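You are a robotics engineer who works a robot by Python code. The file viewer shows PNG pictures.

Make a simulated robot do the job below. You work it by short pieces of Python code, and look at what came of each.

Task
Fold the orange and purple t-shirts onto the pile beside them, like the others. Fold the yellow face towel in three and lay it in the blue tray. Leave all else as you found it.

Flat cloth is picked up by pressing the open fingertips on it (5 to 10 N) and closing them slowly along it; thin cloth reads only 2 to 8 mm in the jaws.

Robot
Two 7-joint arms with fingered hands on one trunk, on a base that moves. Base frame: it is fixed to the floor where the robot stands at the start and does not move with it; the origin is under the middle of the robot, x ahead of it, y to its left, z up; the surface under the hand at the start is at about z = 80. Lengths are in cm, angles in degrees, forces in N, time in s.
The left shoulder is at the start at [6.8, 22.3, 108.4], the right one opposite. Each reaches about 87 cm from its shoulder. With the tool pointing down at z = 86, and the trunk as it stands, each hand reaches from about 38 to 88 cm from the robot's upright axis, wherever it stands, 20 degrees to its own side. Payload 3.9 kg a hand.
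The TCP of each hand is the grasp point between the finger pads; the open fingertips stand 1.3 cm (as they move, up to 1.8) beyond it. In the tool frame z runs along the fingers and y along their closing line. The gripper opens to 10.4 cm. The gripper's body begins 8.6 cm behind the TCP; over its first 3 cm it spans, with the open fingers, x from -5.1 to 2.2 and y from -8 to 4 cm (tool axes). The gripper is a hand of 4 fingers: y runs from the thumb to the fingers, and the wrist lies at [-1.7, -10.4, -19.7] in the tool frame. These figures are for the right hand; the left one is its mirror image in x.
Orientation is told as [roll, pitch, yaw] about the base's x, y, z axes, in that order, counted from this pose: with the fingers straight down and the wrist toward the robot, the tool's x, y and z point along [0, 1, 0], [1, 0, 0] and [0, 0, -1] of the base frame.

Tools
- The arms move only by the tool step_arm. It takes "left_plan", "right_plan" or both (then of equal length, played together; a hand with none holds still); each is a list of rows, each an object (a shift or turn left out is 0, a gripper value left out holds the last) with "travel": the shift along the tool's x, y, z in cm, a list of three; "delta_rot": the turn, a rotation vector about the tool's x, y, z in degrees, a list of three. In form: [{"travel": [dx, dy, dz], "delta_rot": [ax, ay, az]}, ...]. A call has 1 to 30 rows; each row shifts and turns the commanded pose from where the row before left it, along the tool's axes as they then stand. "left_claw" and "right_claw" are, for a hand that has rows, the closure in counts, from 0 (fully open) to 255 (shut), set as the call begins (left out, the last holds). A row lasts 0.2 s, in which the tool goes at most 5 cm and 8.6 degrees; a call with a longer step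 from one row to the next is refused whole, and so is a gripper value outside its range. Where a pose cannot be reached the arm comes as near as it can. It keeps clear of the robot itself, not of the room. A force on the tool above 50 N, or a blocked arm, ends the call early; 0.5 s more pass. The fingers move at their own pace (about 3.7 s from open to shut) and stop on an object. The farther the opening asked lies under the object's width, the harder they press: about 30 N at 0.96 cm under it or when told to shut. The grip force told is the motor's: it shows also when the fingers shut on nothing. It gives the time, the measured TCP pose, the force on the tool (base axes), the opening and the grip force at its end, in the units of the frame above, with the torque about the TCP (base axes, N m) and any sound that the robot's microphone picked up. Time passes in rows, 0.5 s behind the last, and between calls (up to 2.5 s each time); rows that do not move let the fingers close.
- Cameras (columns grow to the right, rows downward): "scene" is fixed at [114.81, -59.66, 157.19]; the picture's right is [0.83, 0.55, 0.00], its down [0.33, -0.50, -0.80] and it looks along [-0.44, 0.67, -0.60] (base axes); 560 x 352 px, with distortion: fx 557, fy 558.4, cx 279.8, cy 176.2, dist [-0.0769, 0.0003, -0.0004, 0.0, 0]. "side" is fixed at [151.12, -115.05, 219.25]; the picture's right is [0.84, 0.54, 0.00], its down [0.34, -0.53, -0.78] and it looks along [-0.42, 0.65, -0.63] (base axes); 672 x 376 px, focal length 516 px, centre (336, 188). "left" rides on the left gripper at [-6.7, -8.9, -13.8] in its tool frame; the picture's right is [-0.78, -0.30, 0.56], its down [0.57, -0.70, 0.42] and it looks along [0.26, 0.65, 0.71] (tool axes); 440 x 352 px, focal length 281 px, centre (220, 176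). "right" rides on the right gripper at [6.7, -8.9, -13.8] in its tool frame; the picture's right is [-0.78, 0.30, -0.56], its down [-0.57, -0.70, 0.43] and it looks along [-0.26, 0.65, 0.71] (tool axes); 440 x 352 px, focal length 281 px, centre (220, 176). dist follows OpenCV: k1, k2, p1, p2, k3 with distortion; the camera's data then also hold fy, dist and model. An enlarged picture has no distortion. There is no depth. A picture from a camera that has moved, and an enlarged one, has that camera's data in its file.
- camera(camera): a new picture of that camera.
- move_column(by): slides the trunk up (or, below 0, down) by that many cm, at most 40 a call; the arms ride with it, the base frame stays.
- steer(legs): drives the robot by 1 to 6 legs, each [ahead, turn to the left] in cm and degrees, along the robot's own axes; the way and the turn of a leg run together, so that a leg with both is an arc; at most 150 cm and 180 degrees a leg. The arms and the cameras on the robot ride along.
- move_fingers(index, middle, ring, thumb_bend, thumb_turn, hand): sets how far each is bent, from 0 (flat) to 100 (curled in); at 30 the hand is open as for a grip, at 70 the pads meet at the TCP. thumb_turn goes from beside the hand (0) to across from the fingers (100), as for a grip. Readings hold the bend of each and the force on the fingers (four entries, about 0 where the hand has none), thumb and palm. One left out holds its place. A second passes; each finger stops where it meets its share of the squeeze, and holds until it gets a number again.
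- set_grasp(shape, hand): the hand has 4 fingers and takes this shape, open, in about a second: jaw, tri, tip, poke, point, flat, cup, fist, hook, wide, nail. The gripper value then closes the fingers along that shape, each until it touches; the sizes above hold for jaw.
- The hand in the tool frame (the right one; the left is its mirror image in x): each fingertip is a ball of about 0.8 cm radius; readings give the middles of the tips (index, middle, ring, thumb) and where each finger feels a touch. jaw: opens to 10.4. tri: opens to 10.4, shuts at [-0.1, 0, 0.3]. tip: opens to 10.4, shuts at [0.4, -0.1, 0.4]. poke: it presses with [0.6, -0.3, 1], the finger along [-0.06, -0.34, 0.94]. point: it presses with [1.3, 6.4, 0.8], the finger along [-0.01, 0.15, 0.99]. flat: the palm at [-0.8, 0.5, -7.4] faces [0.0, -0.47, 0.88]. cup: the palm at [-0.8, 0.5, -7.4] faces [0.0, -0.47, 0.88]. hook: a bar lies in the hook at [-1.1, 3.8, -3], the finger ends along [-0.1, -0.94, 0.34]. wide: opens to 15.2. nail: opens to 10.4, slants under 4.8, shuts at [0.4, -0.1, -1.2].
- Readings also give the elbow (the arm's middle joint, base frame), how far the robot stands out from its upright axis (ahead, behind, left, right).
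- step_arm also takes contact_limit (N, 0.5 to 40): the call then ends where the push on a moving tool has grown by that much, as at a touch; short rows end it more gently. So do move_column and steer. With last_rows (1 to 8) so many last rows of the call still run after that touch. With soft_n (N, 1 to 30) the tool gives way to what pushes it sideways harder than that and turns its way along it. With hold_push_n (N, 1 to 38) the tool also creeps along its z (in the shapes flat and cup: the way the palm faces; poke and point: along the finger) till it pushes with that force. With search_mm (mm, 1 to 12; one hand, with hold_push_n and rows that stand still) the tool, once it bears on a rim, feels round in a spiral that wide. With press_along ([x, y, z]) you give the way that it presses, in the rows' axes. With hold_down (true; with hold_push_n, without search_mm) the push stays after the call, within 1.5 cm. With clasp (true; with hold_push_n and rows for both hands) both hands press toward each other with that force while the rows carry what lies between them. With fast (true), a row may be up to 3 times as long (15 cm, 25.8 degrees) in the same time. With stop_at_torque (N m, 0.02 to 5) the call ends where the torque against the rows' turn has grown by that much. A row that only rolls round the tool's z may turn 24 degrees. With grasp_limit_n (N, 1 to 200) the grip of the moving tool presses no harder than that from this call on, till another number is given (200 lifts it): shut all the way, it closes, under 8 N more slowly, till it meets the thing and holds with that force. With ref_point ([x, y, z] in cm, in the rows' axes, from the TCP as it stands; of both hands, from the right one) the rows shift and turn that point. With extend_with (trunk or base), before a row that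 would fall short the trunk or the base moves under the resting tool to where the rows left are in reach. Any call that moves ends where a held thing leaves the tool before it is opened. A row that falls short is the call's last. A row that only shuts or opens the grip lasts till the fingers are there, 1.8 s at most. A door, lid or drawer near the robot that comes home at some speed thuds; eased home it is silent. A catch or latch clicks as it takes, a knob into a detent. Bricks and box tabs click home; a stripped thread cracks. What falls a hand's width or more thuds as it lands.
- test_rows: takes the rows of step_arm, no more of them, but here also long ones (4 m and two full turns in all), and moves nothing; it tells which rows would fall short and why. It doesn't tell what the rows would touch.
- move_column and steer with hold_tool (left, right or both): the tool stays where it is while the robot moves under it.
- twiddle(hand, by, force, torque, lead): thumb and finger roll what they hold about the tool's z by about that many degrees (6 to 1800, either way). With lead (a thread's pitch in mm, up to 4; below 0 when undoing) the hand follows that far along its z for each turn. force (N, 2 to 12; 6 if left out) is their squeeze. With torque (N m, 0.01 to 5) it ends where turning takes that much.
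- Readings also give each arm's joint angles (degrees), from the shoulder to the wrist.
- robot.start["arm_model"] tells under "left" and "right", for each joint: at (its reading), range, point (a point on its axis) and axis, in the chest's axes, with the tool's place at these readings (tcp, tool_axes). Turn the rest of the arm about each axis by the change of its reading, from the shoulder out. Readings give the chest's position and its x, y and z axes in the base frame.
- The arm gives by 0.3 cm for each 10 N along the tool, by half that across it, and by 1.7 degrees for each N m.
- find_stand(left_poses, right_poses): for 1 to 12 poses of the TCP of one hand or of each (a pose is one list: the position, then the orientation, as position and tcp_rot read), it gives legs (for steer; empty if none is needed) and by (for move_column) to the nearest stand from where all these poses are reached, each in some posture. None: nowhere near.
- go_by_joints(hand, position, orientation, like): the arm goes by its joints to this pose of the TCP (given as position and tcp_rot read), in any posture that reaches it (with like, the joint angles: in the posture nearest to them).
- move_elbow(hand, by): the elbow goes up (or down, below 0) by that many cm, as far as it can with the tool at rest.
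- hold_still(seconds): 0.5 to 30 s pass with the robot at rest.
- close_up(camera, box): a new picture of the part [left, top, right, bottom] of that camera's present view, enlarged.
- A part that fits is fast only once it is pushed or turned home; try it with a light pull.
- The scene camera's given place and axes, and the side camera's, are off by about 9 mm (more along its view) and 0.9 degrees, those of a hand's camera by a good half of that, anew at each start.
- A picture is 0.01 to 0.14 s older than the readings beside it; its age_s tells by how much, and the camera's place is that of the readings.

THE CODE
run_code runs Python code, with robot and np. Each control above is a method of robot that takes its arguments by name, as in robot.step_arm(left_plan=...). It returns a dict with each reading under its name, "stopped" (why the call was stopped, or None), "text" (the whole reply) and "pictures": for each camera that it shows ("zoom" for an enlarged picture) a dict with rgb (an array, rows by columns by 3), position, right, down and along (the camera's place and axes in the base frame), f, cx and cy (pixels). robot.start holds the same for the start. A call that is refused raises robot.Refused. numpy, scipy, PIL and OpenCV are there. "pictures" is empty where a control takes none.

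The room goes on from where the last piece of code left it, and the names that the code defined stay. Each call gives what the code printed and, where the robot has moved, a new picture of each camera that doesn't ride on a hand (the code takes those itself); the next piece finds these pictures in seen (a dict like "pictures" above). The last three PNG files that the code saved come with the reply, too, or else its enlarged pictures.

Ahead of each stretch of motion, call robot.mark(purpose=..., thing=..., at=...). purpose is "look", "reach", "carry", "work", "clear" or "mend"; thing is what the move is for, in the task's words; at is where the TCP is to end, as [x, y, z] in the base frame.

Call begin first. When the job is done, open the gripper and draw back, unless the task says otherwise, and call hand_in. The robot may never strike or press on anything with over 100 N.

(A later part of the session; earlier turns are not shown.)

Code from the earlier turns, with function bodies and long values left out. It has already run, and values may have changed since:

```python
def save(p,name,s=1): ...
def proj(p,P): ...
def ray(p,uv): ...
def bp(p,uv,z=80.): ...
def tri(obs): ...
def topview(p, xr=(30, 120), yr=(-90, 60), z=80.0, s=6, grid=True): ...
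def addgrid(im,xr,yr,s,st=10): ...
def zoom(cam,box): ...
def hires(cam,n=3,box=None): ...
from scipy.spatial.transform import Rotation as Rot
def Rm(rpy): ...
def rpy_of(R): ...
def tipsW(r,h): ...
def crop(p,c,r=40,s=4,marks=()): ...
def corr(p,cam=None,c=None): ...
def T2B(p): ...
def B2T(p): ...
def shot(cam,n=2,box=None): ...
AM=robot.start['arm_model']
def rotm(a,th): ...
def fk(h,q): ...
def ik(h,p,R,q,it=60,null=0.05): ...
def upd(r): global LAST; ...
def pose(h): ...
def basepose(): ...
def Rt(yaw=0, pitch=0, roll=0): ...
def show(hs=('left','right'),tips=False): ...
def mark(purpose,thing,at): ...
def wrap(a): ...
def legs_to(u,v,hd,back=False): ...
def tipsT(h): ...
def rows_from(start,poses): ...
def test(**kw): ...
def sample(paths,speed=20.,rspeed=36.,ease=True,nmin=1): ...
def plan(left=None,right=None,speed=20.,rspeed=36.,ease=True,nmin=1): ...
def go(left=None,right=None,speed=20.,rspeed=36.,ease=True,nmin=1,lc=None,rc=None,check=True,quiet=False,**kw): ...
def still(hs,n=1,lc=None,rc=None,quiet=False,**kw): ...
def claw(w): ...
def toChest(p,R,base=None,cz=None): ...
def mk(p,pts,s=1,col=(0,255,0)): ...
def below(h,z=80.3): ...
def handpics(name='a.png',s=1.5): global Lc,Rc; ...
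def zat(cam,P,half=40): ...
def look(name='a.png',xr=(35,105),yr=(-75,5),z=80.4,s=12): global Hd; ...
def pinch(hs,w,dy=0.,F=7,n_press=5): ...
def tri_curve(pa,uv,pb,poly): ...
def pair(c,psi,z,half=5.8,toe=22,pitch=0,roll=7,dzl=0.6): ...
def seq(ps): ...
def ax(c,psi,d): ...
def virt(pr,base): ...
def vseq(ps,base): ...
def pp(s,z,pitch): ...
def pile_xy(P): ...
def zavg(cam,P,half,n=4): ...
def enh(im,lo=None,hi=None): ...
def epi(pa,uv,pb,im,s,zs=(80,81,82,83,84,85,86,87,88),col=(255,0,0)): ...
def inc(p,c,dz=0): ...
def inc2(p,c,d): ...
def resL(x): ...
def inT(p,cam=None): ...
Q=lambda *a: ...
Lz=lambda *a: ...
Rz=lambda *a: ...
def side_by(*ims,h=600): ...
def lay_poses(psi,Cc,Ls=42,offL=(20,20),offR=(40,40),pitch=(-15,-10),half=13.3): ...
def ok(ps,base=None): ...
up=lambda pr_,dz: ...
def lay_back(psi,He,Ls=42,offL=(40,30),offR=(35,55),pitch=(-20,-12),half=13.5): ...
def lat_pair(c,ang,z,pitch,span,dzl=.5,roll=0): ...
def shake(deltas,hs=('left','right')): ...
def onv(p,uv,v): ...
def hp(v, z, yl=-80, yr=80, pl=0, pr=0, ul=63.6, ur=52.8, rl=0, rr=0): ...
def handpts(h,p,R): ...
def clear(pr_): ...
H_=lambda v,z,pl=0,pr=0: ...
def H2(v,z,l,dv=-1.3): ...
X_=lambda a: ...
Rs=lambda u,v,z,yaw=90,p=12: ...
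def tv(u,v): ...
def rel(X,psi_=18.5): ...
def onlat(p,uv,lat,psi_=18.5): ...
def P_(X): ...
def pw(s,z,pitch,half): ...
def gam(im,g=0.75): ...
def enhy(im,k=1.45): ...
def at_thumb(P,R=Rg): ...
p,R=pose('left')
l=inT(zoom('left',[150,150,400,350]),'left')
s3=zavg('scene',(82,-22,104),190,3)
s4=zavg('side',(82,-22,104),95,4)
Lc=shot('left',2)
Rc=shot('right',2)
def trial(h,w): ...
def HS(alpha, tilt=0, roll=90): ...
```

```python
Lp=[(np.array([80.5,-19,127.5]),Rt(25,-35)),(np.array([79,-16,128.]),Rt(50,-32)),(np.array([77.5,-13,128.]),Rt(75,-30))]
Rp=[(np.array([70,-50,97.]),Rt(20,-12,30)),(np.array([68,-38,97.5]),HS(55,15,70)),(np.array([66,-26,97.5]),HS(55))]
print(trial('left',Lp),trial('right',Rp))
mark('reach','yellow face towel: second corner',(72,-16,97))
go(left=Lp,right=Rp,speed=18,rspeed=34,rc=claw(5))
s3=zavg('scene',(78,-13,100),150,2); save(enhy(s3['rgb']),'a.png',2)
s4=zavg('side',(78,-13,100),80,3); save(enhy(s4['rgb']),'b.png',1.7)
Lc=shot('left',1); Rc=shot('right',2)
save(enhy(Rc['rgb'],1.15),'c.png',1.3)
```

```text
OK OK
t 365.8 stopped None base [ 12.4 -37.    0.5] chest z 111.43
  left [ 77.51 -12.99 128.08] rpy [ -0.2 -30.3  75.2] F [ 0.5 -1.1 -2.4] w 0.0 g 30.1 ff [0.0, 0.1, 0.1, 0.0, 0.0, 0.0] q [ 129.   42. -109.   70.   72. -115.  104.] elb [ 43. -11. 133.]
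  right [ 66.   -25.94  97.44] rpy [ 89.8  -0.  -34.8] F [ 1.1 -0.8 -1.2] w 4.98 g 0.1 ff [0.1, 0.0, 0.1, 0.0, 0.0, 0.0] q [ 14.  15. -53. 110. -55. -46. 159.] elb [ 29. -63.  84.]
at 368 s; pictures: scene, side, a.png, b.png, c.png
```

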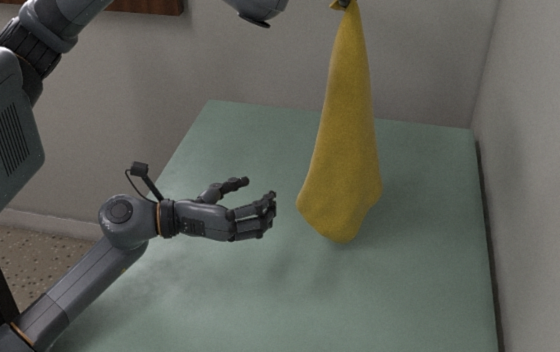

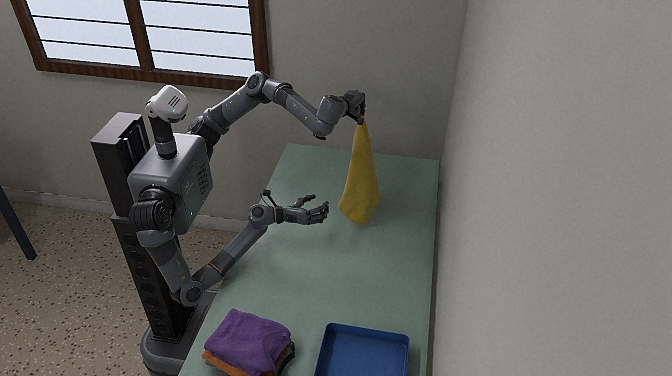

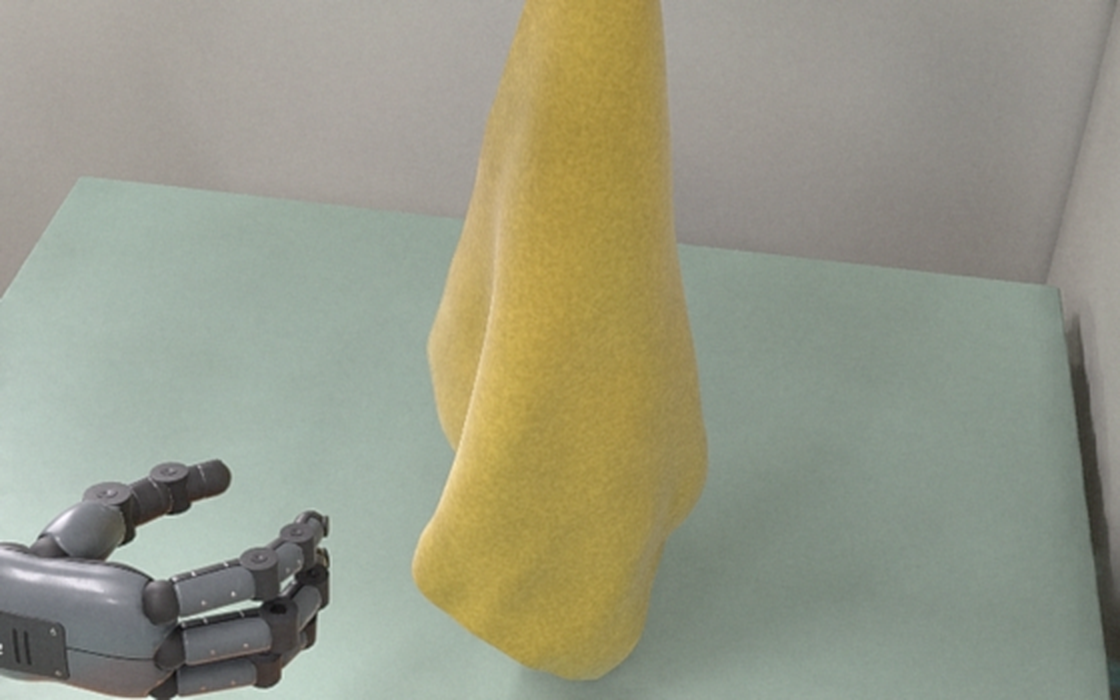

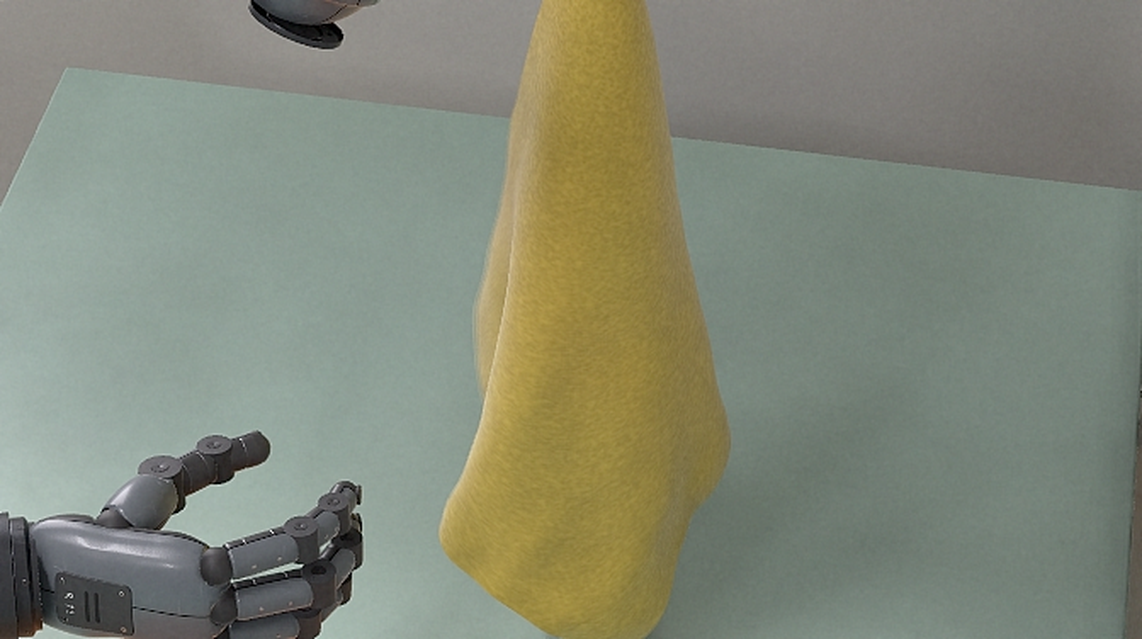

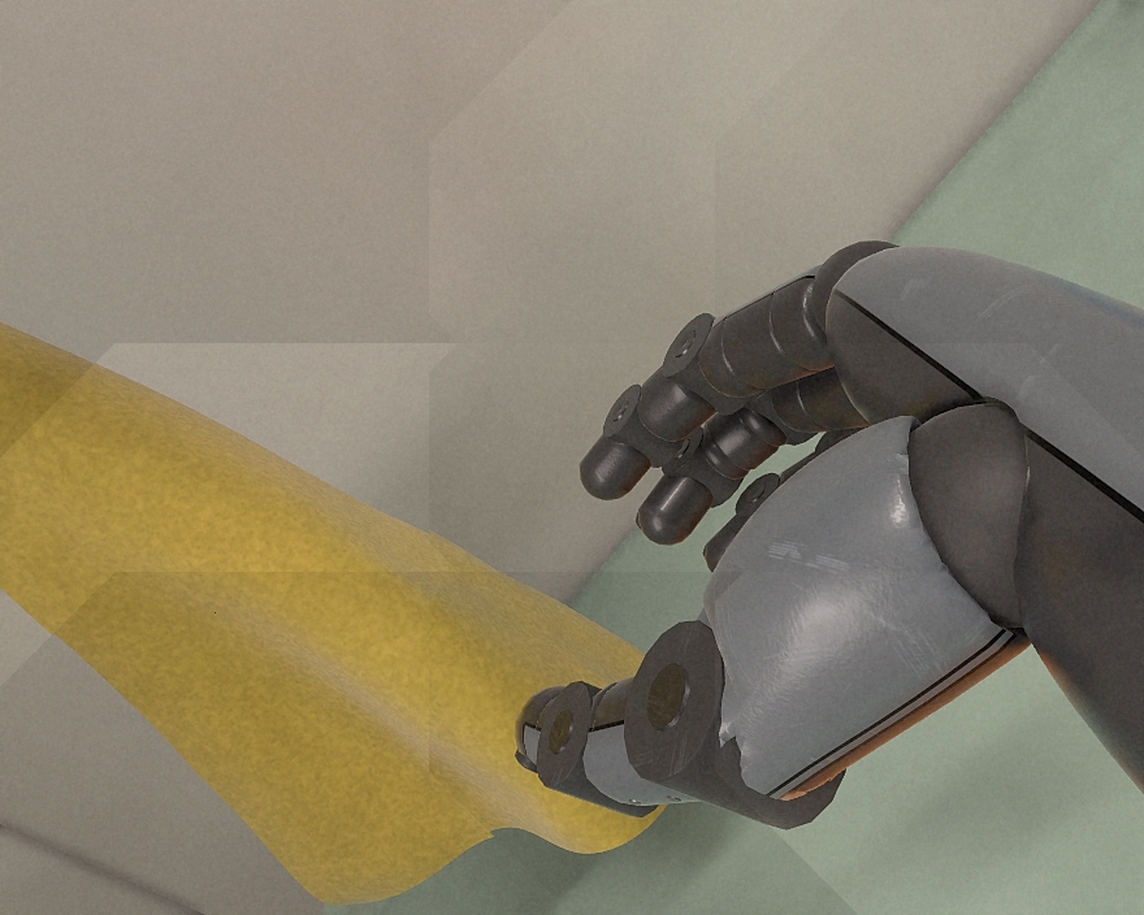

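```python
Lp=[(np.array([77.5,-13.,128.]),Rt(y,-30)) for y in (40,0,-40,-75)]
print(trial('left',Lp))
mark('mend','yellow face towel: turn its loose corner to the right hand',(77.5,-13,128))
go(left=Lp,rspeed=38)
s3=zavg('scene',(78,-13,100),150,2); save(enhy(s3['rgb']),'a.png',2)
s4=zavg('side',(78,-13,100),80,3); save(enhy(s4['rgb']),'b.png',1.7)
Lc=shot('left',1); Rc=shot('right',2)
save(enhy(Rc['rgb'],1.15),'c.png',1.3)
```

```text
OK
t 375.0 stopped None base [ 12.4 -37.    0.5] chest z 111.41
  left [ 77.49 -13.06 127.9 ] rpy [  0.1 -29.9 -74.9] F [-0.1  1.2 -0.9] w 0.0 g 30.1 ff [0.1, 0.1, 0.0, 0.1, 0.1, 0.0] q [104.  62. -62.  41. 148. -89. -54.] elb [ 42.   1. 126.]
at 377 s; pictures: scene, side, a.png, b.png, c.png
```

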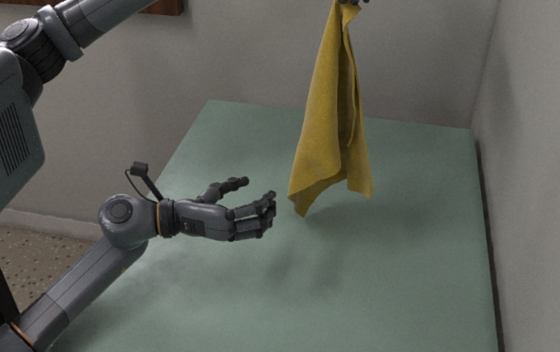

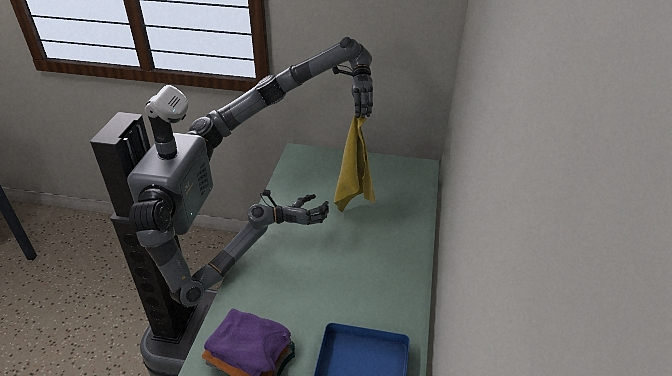

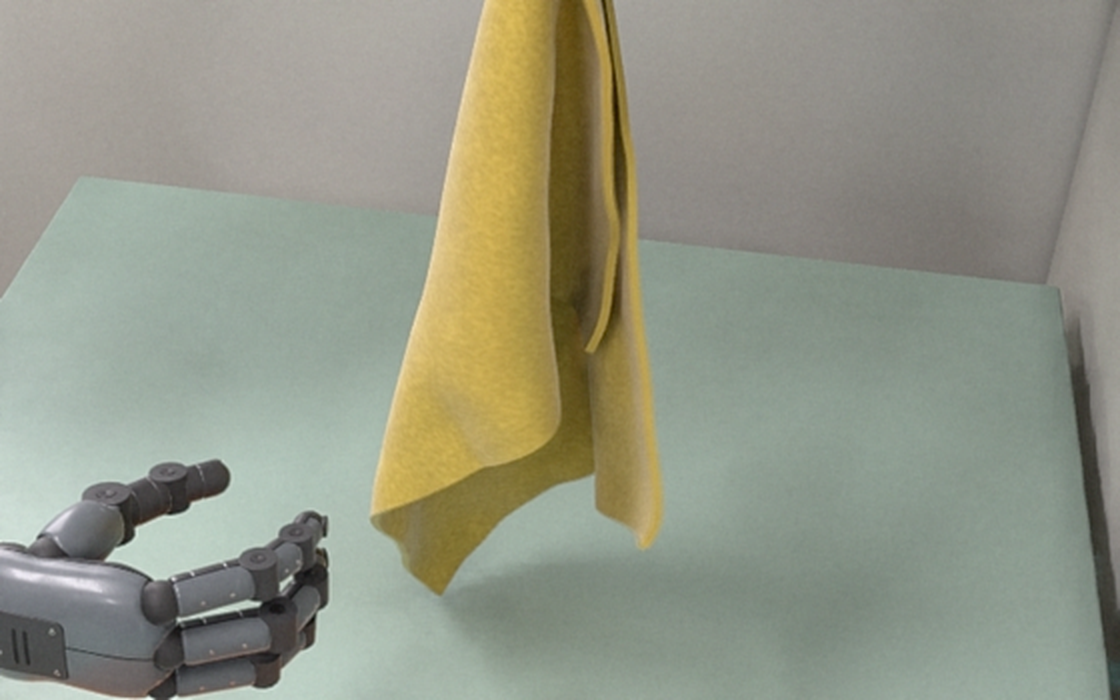

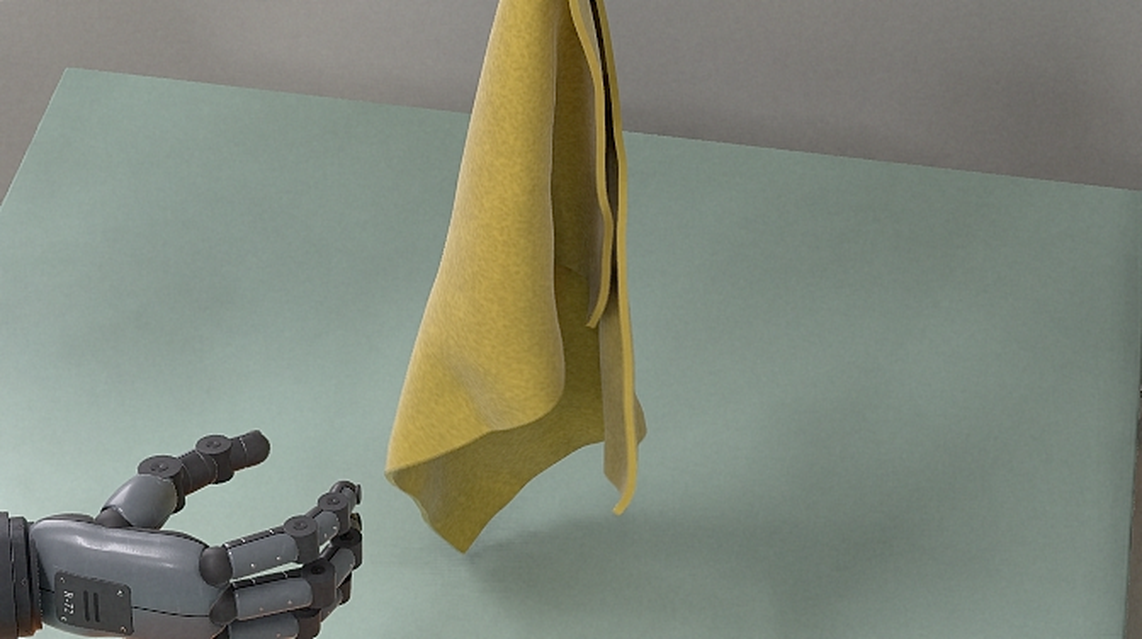

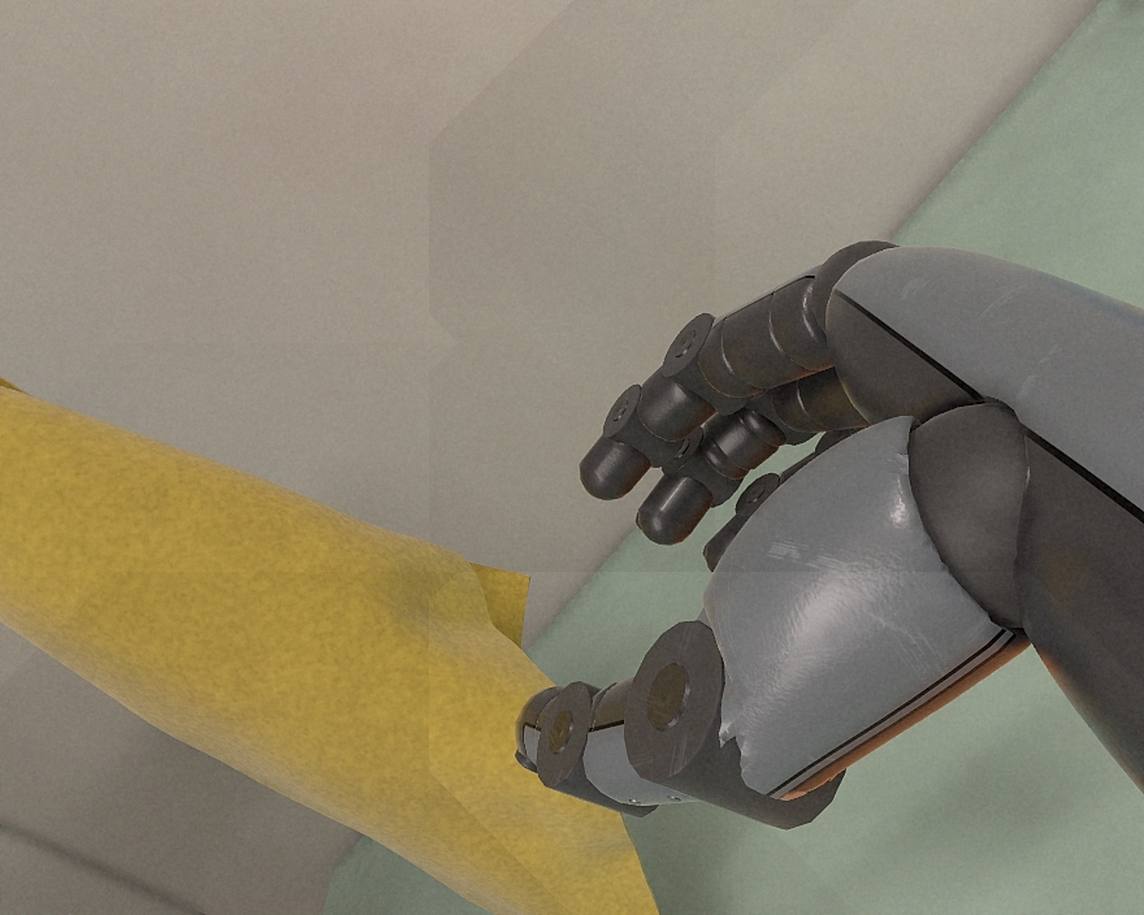

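```python
s3=zat('scene',(79,-15,98),110); s4=zat('side',(79,-15,98),60); r1=inT(zoom('right',[100,160,300,320]),'right')
save(side_by(enhy(s3['rgb']),enhy(s4['rgb']),h=700),'a.png'); save(enhy(r1['rgb'],1.15),'c.png',2)
s5=zavg('side',(78,-14,120),40,3); l=inT(zoom('left',[170,190,370,350]),'left')
save(side_by(enhy(s5['rgb']),enhy(l['rgb'],1.15),h=640),'b.png')
print(s3['rgb'].shape,s4['rgb'].shape)
```

```text
(350, 560, 3) (376, 672, 3)
at 378 s; pictures: c.png, b.png
```

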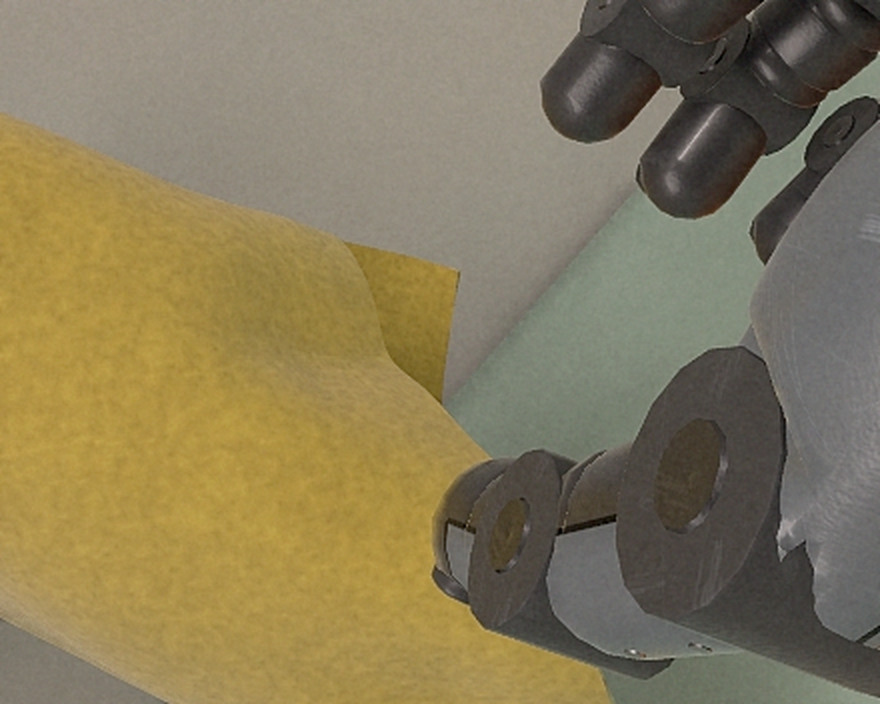

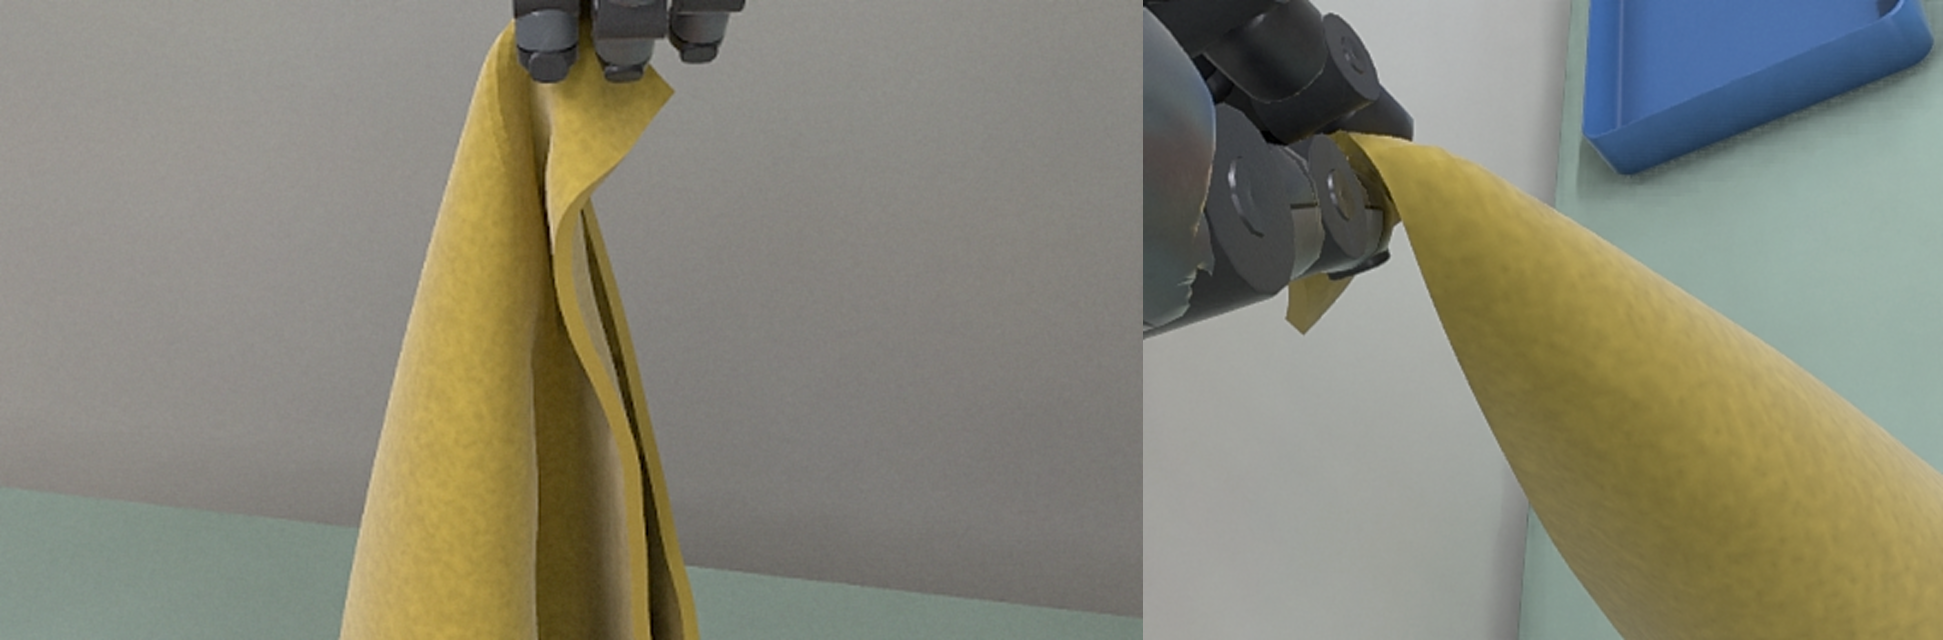

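View /workdir/runs/start0/a.png

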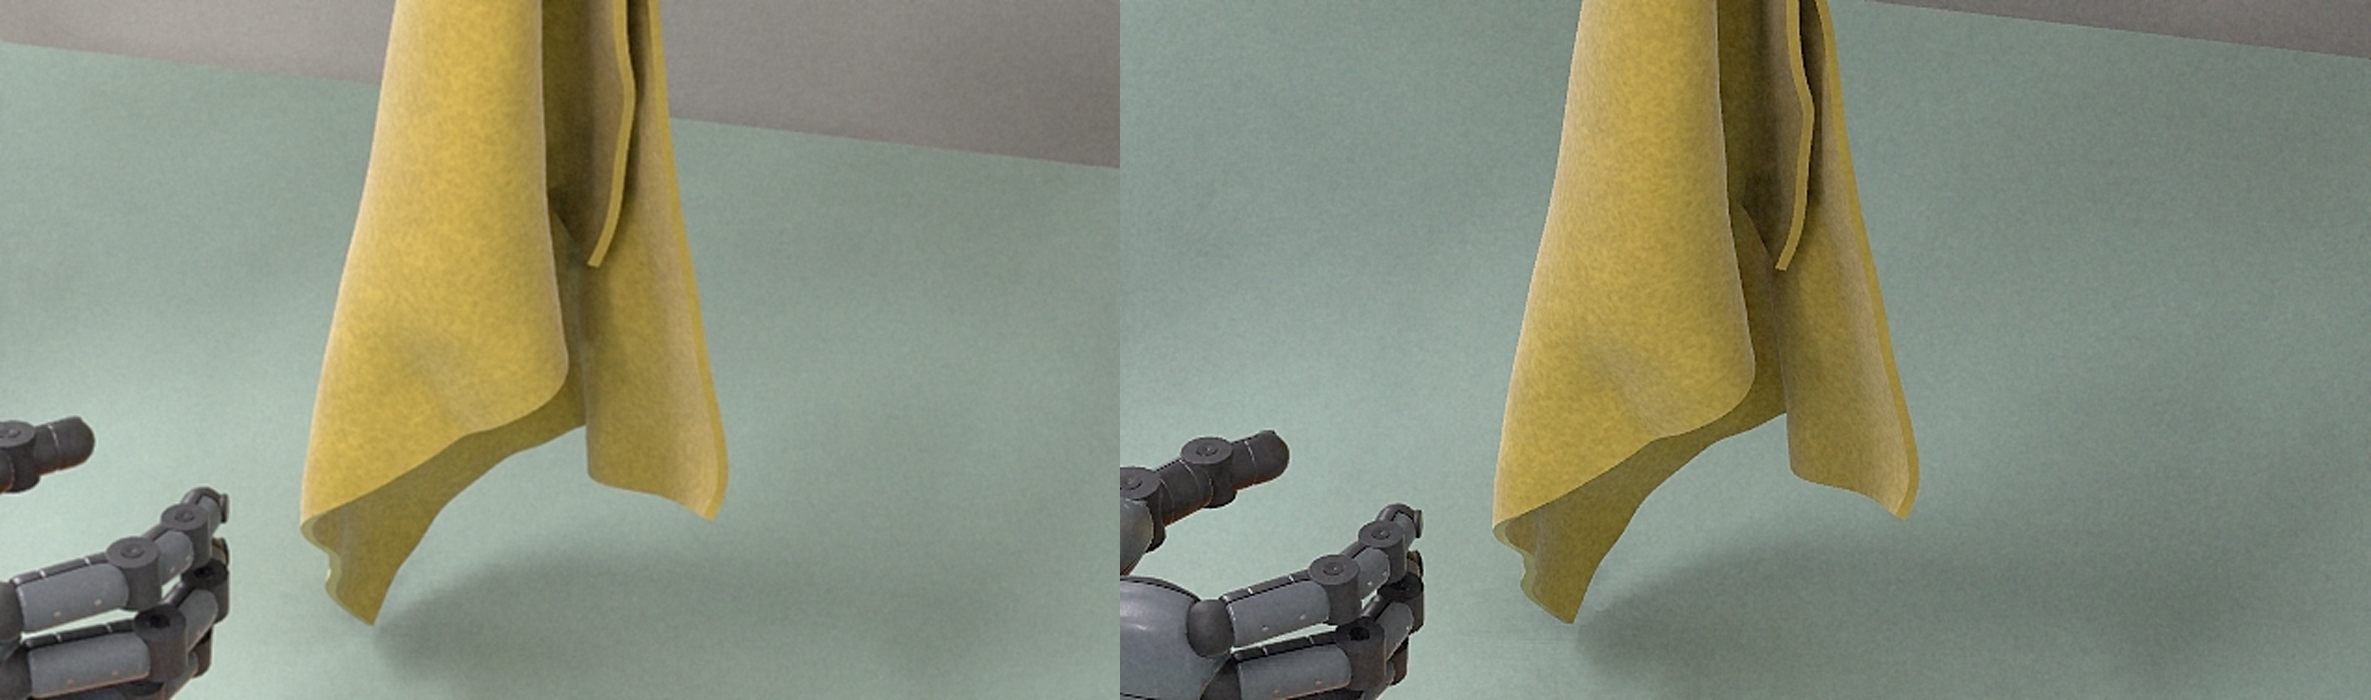

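```python
ks=700/350; kd=700/376
sc=lambda x,y:(s3,np.array([x,y])/ks); sdp=lambda x,y:(s4,np.array([x-1120,y])/kd)
Gp=pose('left')[0]
for n,obs in dict(D=[sc(712,517),sdp(1904,517),(r1,np.array([459,271])/2)],D2=[sc(712,517),sdp(1904,517)],A=[sc(594,266),sdp(1781,269)],B=[sc(374,625),sdp(1574,622)]).items():
    X,e=tri(obs); print(n,np.round(X,1),np.round(e,2),'dist',np.round(np.linalg.norm(X-Gp),1))
edgeD=np.array([(712,517),(722,480),(712,420),(695,330),(678,230),(665,120),(655,10)])/ks
botD=np.array([(712,517),(665,497),(620,487),(590,476)])/ks
for uv in [(459,271),(400,254),(345,241)]: print('up edge',tri_curve(r1,np.array(uv)/2,s3,edgeD))
for uv in [(452,330),(443,400)]: print('bottom edge',tri_curve(r1,np.array(uv)/2,s3,botD))
show()
```

```text
D [ 85.2 -16.8  92.5] [0.27 0.15 0.42] dist 36.5
D2 [ 85.3 -17.5  93.3] [0.05 0.05] dist 35.8
A [ 80.  -14.3 101.3] [0.02 0.02] dist 26.8
B [ 72.3 -11.   80.2] [0.01 0.01] dist 48.0
up edge (array([ 85.2, -16.9,  92.4]), 0.35, array([356., 258.]))
up edge (array([ 85.4, -16.4,  94. ]), 0.02, array([360., 243.]))
up edge (array([ 85. , -16. ,  95.6]), 0.04, array([358., 221.]))
bottom edge (array([ 85.3, -15.1,  91.2]), 0.22, array([356., 258.]))
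bottom edge (array([ 85.3, -13. ,  89.7]), 0.06, array([356., 258.]))
t 375.0 stopped None base [ 12.4 -37.    0.5] chest z 111.41
  left [ 77.49 -13.06 127.9 ] rpy [  0.1 -29.9 -74.9] F [-0.1  1.2 -0.9] w 0.0 g 30.1 ff [0.1, 0.1, 0.0, 0.1, 0.1, 0.0] q [104.  62. -62.  41. 148. -89. -54.] elb [ 42.   1. 126.]
  right [ 65.95 -26.    97.52] rpy [ 89.8  -0.  -34.8] F [ 0.6 -0.6 -0.9] w 4.98 g 0.0 ff [0.1, 0.0, 0.0, 0.1, 0.0, 0.1] q [ 14.  15. -53. 110. -54. -46. 159.] elb [ 29. -63.  84.]
at 378 s; pictures: none, as the robot has not moved
```

```python
Lp=[(np.array([76.5,-14,128.]),Rt(-78,-30)),(np.array([74,-17,128.]),Rt(-84,-30)),(np.array([71.5,-19,128.]),Rt(-90,-30))]
Rp=[(np.array([68,-32,99.]),HS(68)),(np.array([72.5,-35,101.]),HS(84)),(np.array([76,-33,102.5]),HS(98))]
print(trial('left',Lp),trial('right',Rp+[(np.array([74,-20,102.5]),HS(105))]))
mark('reach','yellow face towel: second corner',(74,-20,102.5))
go(left=Lp,right=Rp,speed=12,rspeed=24,rc=claw(2.6))
def views(P,hs=80,hd=45,box=(100,120,340,312),h='right'):
    global s3,s4,r1
    s3=zat('scene',P,hs); s4=zat('side',P,hd); r1=inT(zoom(h,list(box)),h)
    save(enhy(s3['rgb']),'a.png',2); save(enhy(s4['rgb']),'b.png',1.5); save(enhy(r1['rgb'],1.15),'c.png',2.5)
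upd(robot.hold_still(seconds=1.0))
views((74,-21,101))
```

```text
OK OK
t 380.8 stopped None base [ 12.4 -37.    0.5] chest z 111.48
  left [ 71.4  -18.83 128.12] rpy [ -0.2 -30.3 -90.1] F [-0.   1.3  0.1] w 0.0 g 29.9 ff [0.0, 0.1, 0.0, 0.1, 0.0, 0.0] q [ 95.  62. -44.  57. 146. -93. -49.] elb [ 42.   2. 123.]
  right [ 75.99 -33.02 102.48] rpy [90.2 -0.3  7.9] F [ 1.8  0.9 -0.3] w 2.42 g 0.0 ff [0.0, 0.0, 0.0, 0.0, 0.0, 0.0] q [ 47.  49. -58.  92.   5.  14. 150.] elb [ 41. -76. 101.]
at 382 s; pictures: scene, side, a.png, b.png, c.png
```

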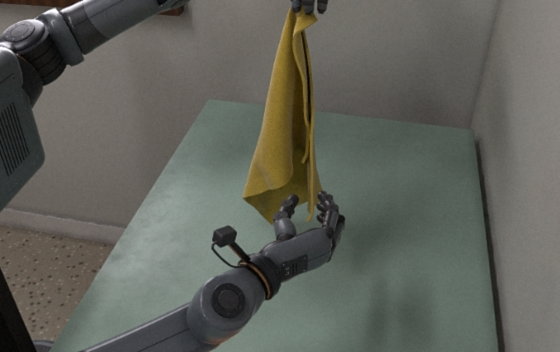

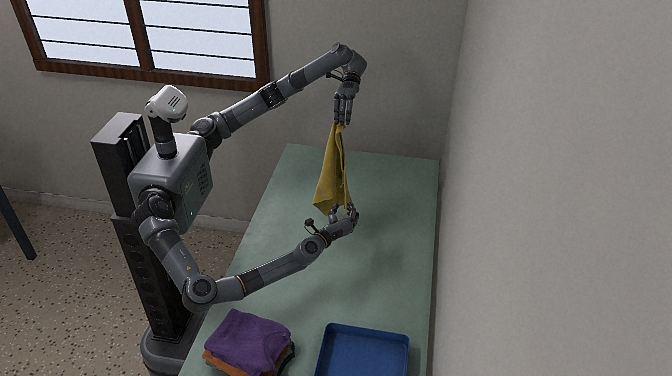

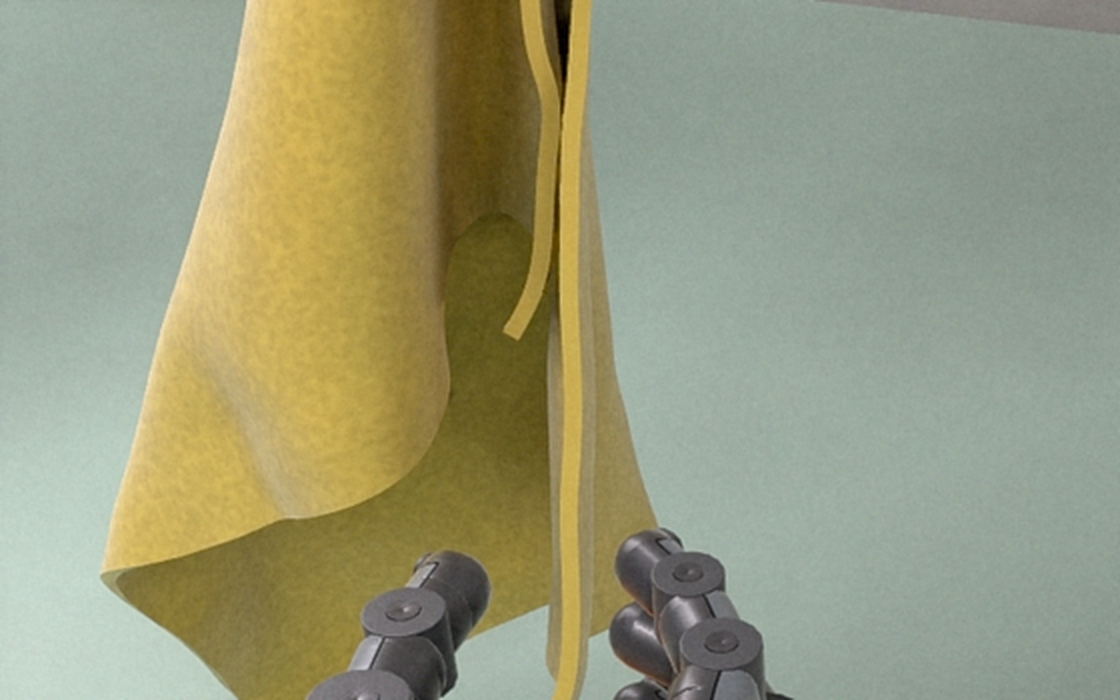

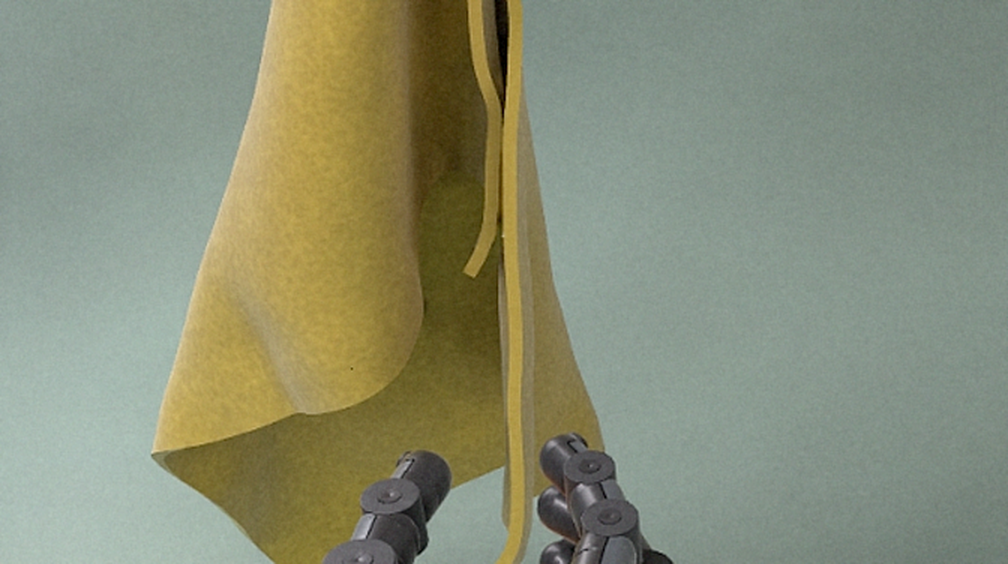

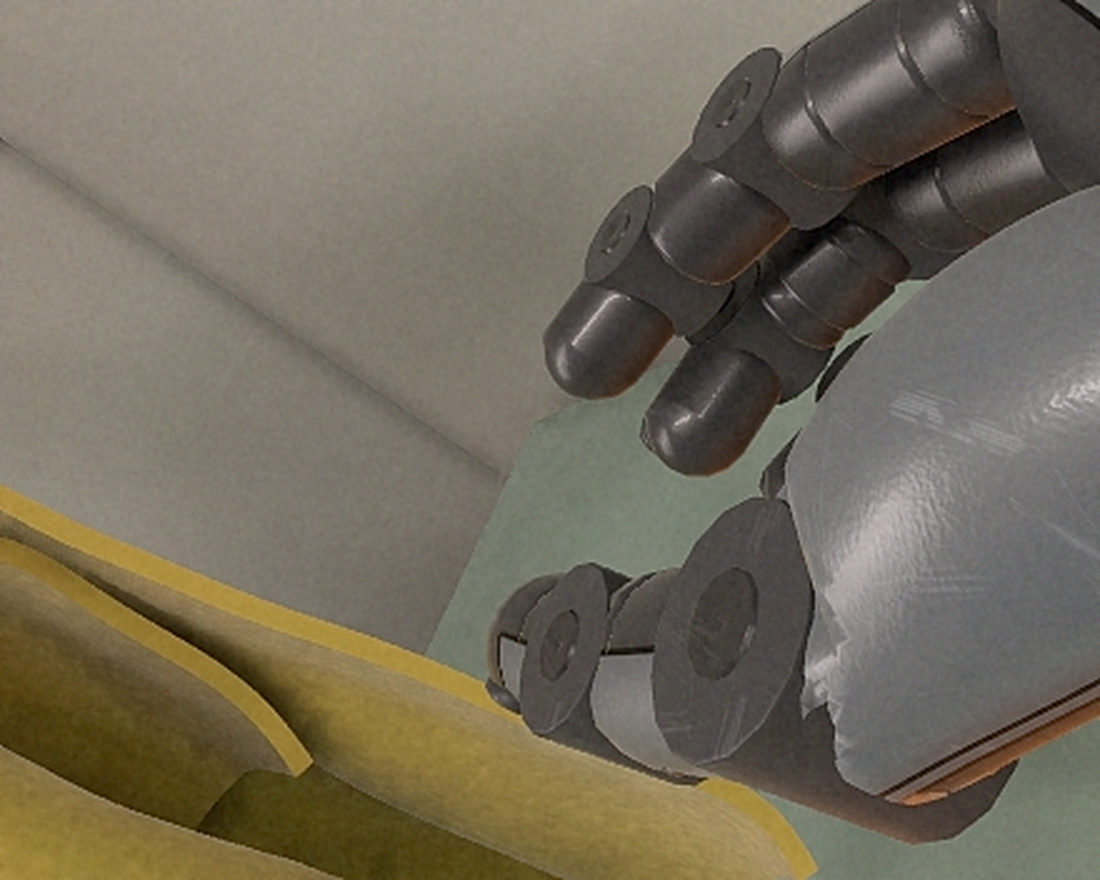

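```python
X,e=tri([(s3,np.array([512,333])/2),(s4,np.array([471,272])/1.5),(r1,np.array([303,770])/2.5)]); print('A',np.round(X,2),np.round(e,2)); Ap=X
eA=np.array([(512,333),(533,295),(543,240),(546,170),(550,100),(535,45),(529,0)])/2
eD=np.array([(580,0),(574,100),(570,200),(569,300),(572,400),(570,520),(573,640),(562,700)])/2
for uv in [(275,728),(235,680),(160,640),(80,590),(10,550)]: print('A edge',tri_curve(r1,np.array(uv)/2.5,s3,eA))
for uv in [(0,498),(120,555),(250,608),(400,660),(500,700),(720,792),(805,868)]: print('D edge',tri_curve(r1,np.array(uv)/2.5,s3,eD))
bA=np.array([(512,333),(530,235),(497,211),(465,228),(447,270),(446,350),(448,410),(415,470),(350,508),(280,520)])/2
for uv in [(270,770),(240,775),(215,800)]: print('A bottom',tri_curve(r1,np.array(uv)/2.5,s3,bA))
for (p_,q_) in [((497,211),(460,175)),((448,400),(423,310)),((290,519),(303,412)),((101,575),(152,456))]:
    X,e=tri([(s3,np.array(p_)/2),(s4,np.array(q_)/1.5)]); print('lobe',np.round(X,1),np.round(e,2))
print(np.round(tipsT('right'),2)); print(np.round(proj(s3,tipsT('right'))*2)); print(np.round(proj(r1,tipsT('right'))*2.5))
```

```text
A [ 72.93 -20.29 100.55] [0.31 0.16 0.46]
A edge (array([ 73.2, -22.1, 101.9]), 0.27, array([256., 166.]))
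A edge (array([ 73.4, -23.9, 103.4]), 0.1, array([256., 166.]))
A edge (array([ 73.7, -22.6, 104.6]), 0.0, array([269., 132.]))
A edge (array([ 73.7, -22.5, 106.3]), 0.02, array([272., 100.]))
A edge (array([ 73.7, -22.5, 107.7]), 0.0, array([274.,  75.]))
D edge (array([ 74.3, -22.8, 108.4]), 0.0, array([286.,  68.]))
D edge (array([ 74.4, -23.2, 106.1]), 0.01, array([285., 114.]))
D edge (array([ 74.7, -23.8, 103.7]), 0.02, array([285., 164.]))
D edge (array([ 75., -25., 101.]), 0.01, array([286., 226.]))
D edge (array([ 75.1, -25.6,  99.2]), 0.0, array([285., 264.]))
D edge (array([ 75.3, -27.1,  95.1]), 0.01, array([281., 350.]))
D edge (array([ 75.2, -25.5,  92.6]), 0.82, array([281., 350.]))
A bottom (array([ 72.2, -25.9, 102.6]), 0.0, array([224., 203.]))
A bottom (array([ 70.8, -33.8, 105.2]), 0.0, array([160., 257.]))
A bottom (array([ 72.4, -16.6, 100.6]), 0.01, array([263., 128.]))
lobe [ 72.  -18.4 103.1] [0.06 0.06]
lobe [ 70.6 -17.   96. ] [0.01 0.01]
lobe [ 68.1 -24.9  97.7] [0.01 0.01]
lobe [ 62.8 -23.4  93.8] [0.08 0.08]
[[ 78.02 -32.33 103.43]
 [ 77.99 -32.41 101.37]
 [ 78.   -32.81  99.38]
 [ 73.78 -33.05 102.41]]
[[660. 582.]
 [653. 656.]
 [646. 737.]
 [460. 612.]]
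[[567. 346.]
 [677. 424.]
 [794. 489.]
 [534. 647.]]
at 382 s; pictures: none, as the robot has not moved
```

```python
Rh=HS(95)
w=[(np.array([73.0,-30.3,99.3]),Rh),(np.array([72.4,-27.5,98.3]),Rh),(np.array([72.4,-21.0,98.3]),Rh)]
go(right=w,speed=6,rc=claw(1.8))
upd(robot.hold_still(seconds=0.6))
views((73,-21,101),56,32,(170,150,330,278)); print(np.round(tipsT('right'),2))
```

```text
t 387.8 stopped None base [ 12.4 -37.    0.5] chest z 111.48
  right [ 72.43 -20.94  98.27] rpy [90.  0.  5.] F [ 1.6  1.  -0.3] w 1.73 g 0.0 ff [0.0, 0.0, 0.0, 0.1, 0.1, 0.0] q [ 41.  28. -55.  92.   0.  -2. 139.] elb [ 41. -68.  93.]
[[ 74.07 -20.47  99.13]
 [ 74.19 -20.44  97.21]
 [ 74.13 -20.8   95.16]
 [ 70.6  -20.84  98.33]]
at 389 s; pictures: scene, side, a.png, b.png, c.png
```

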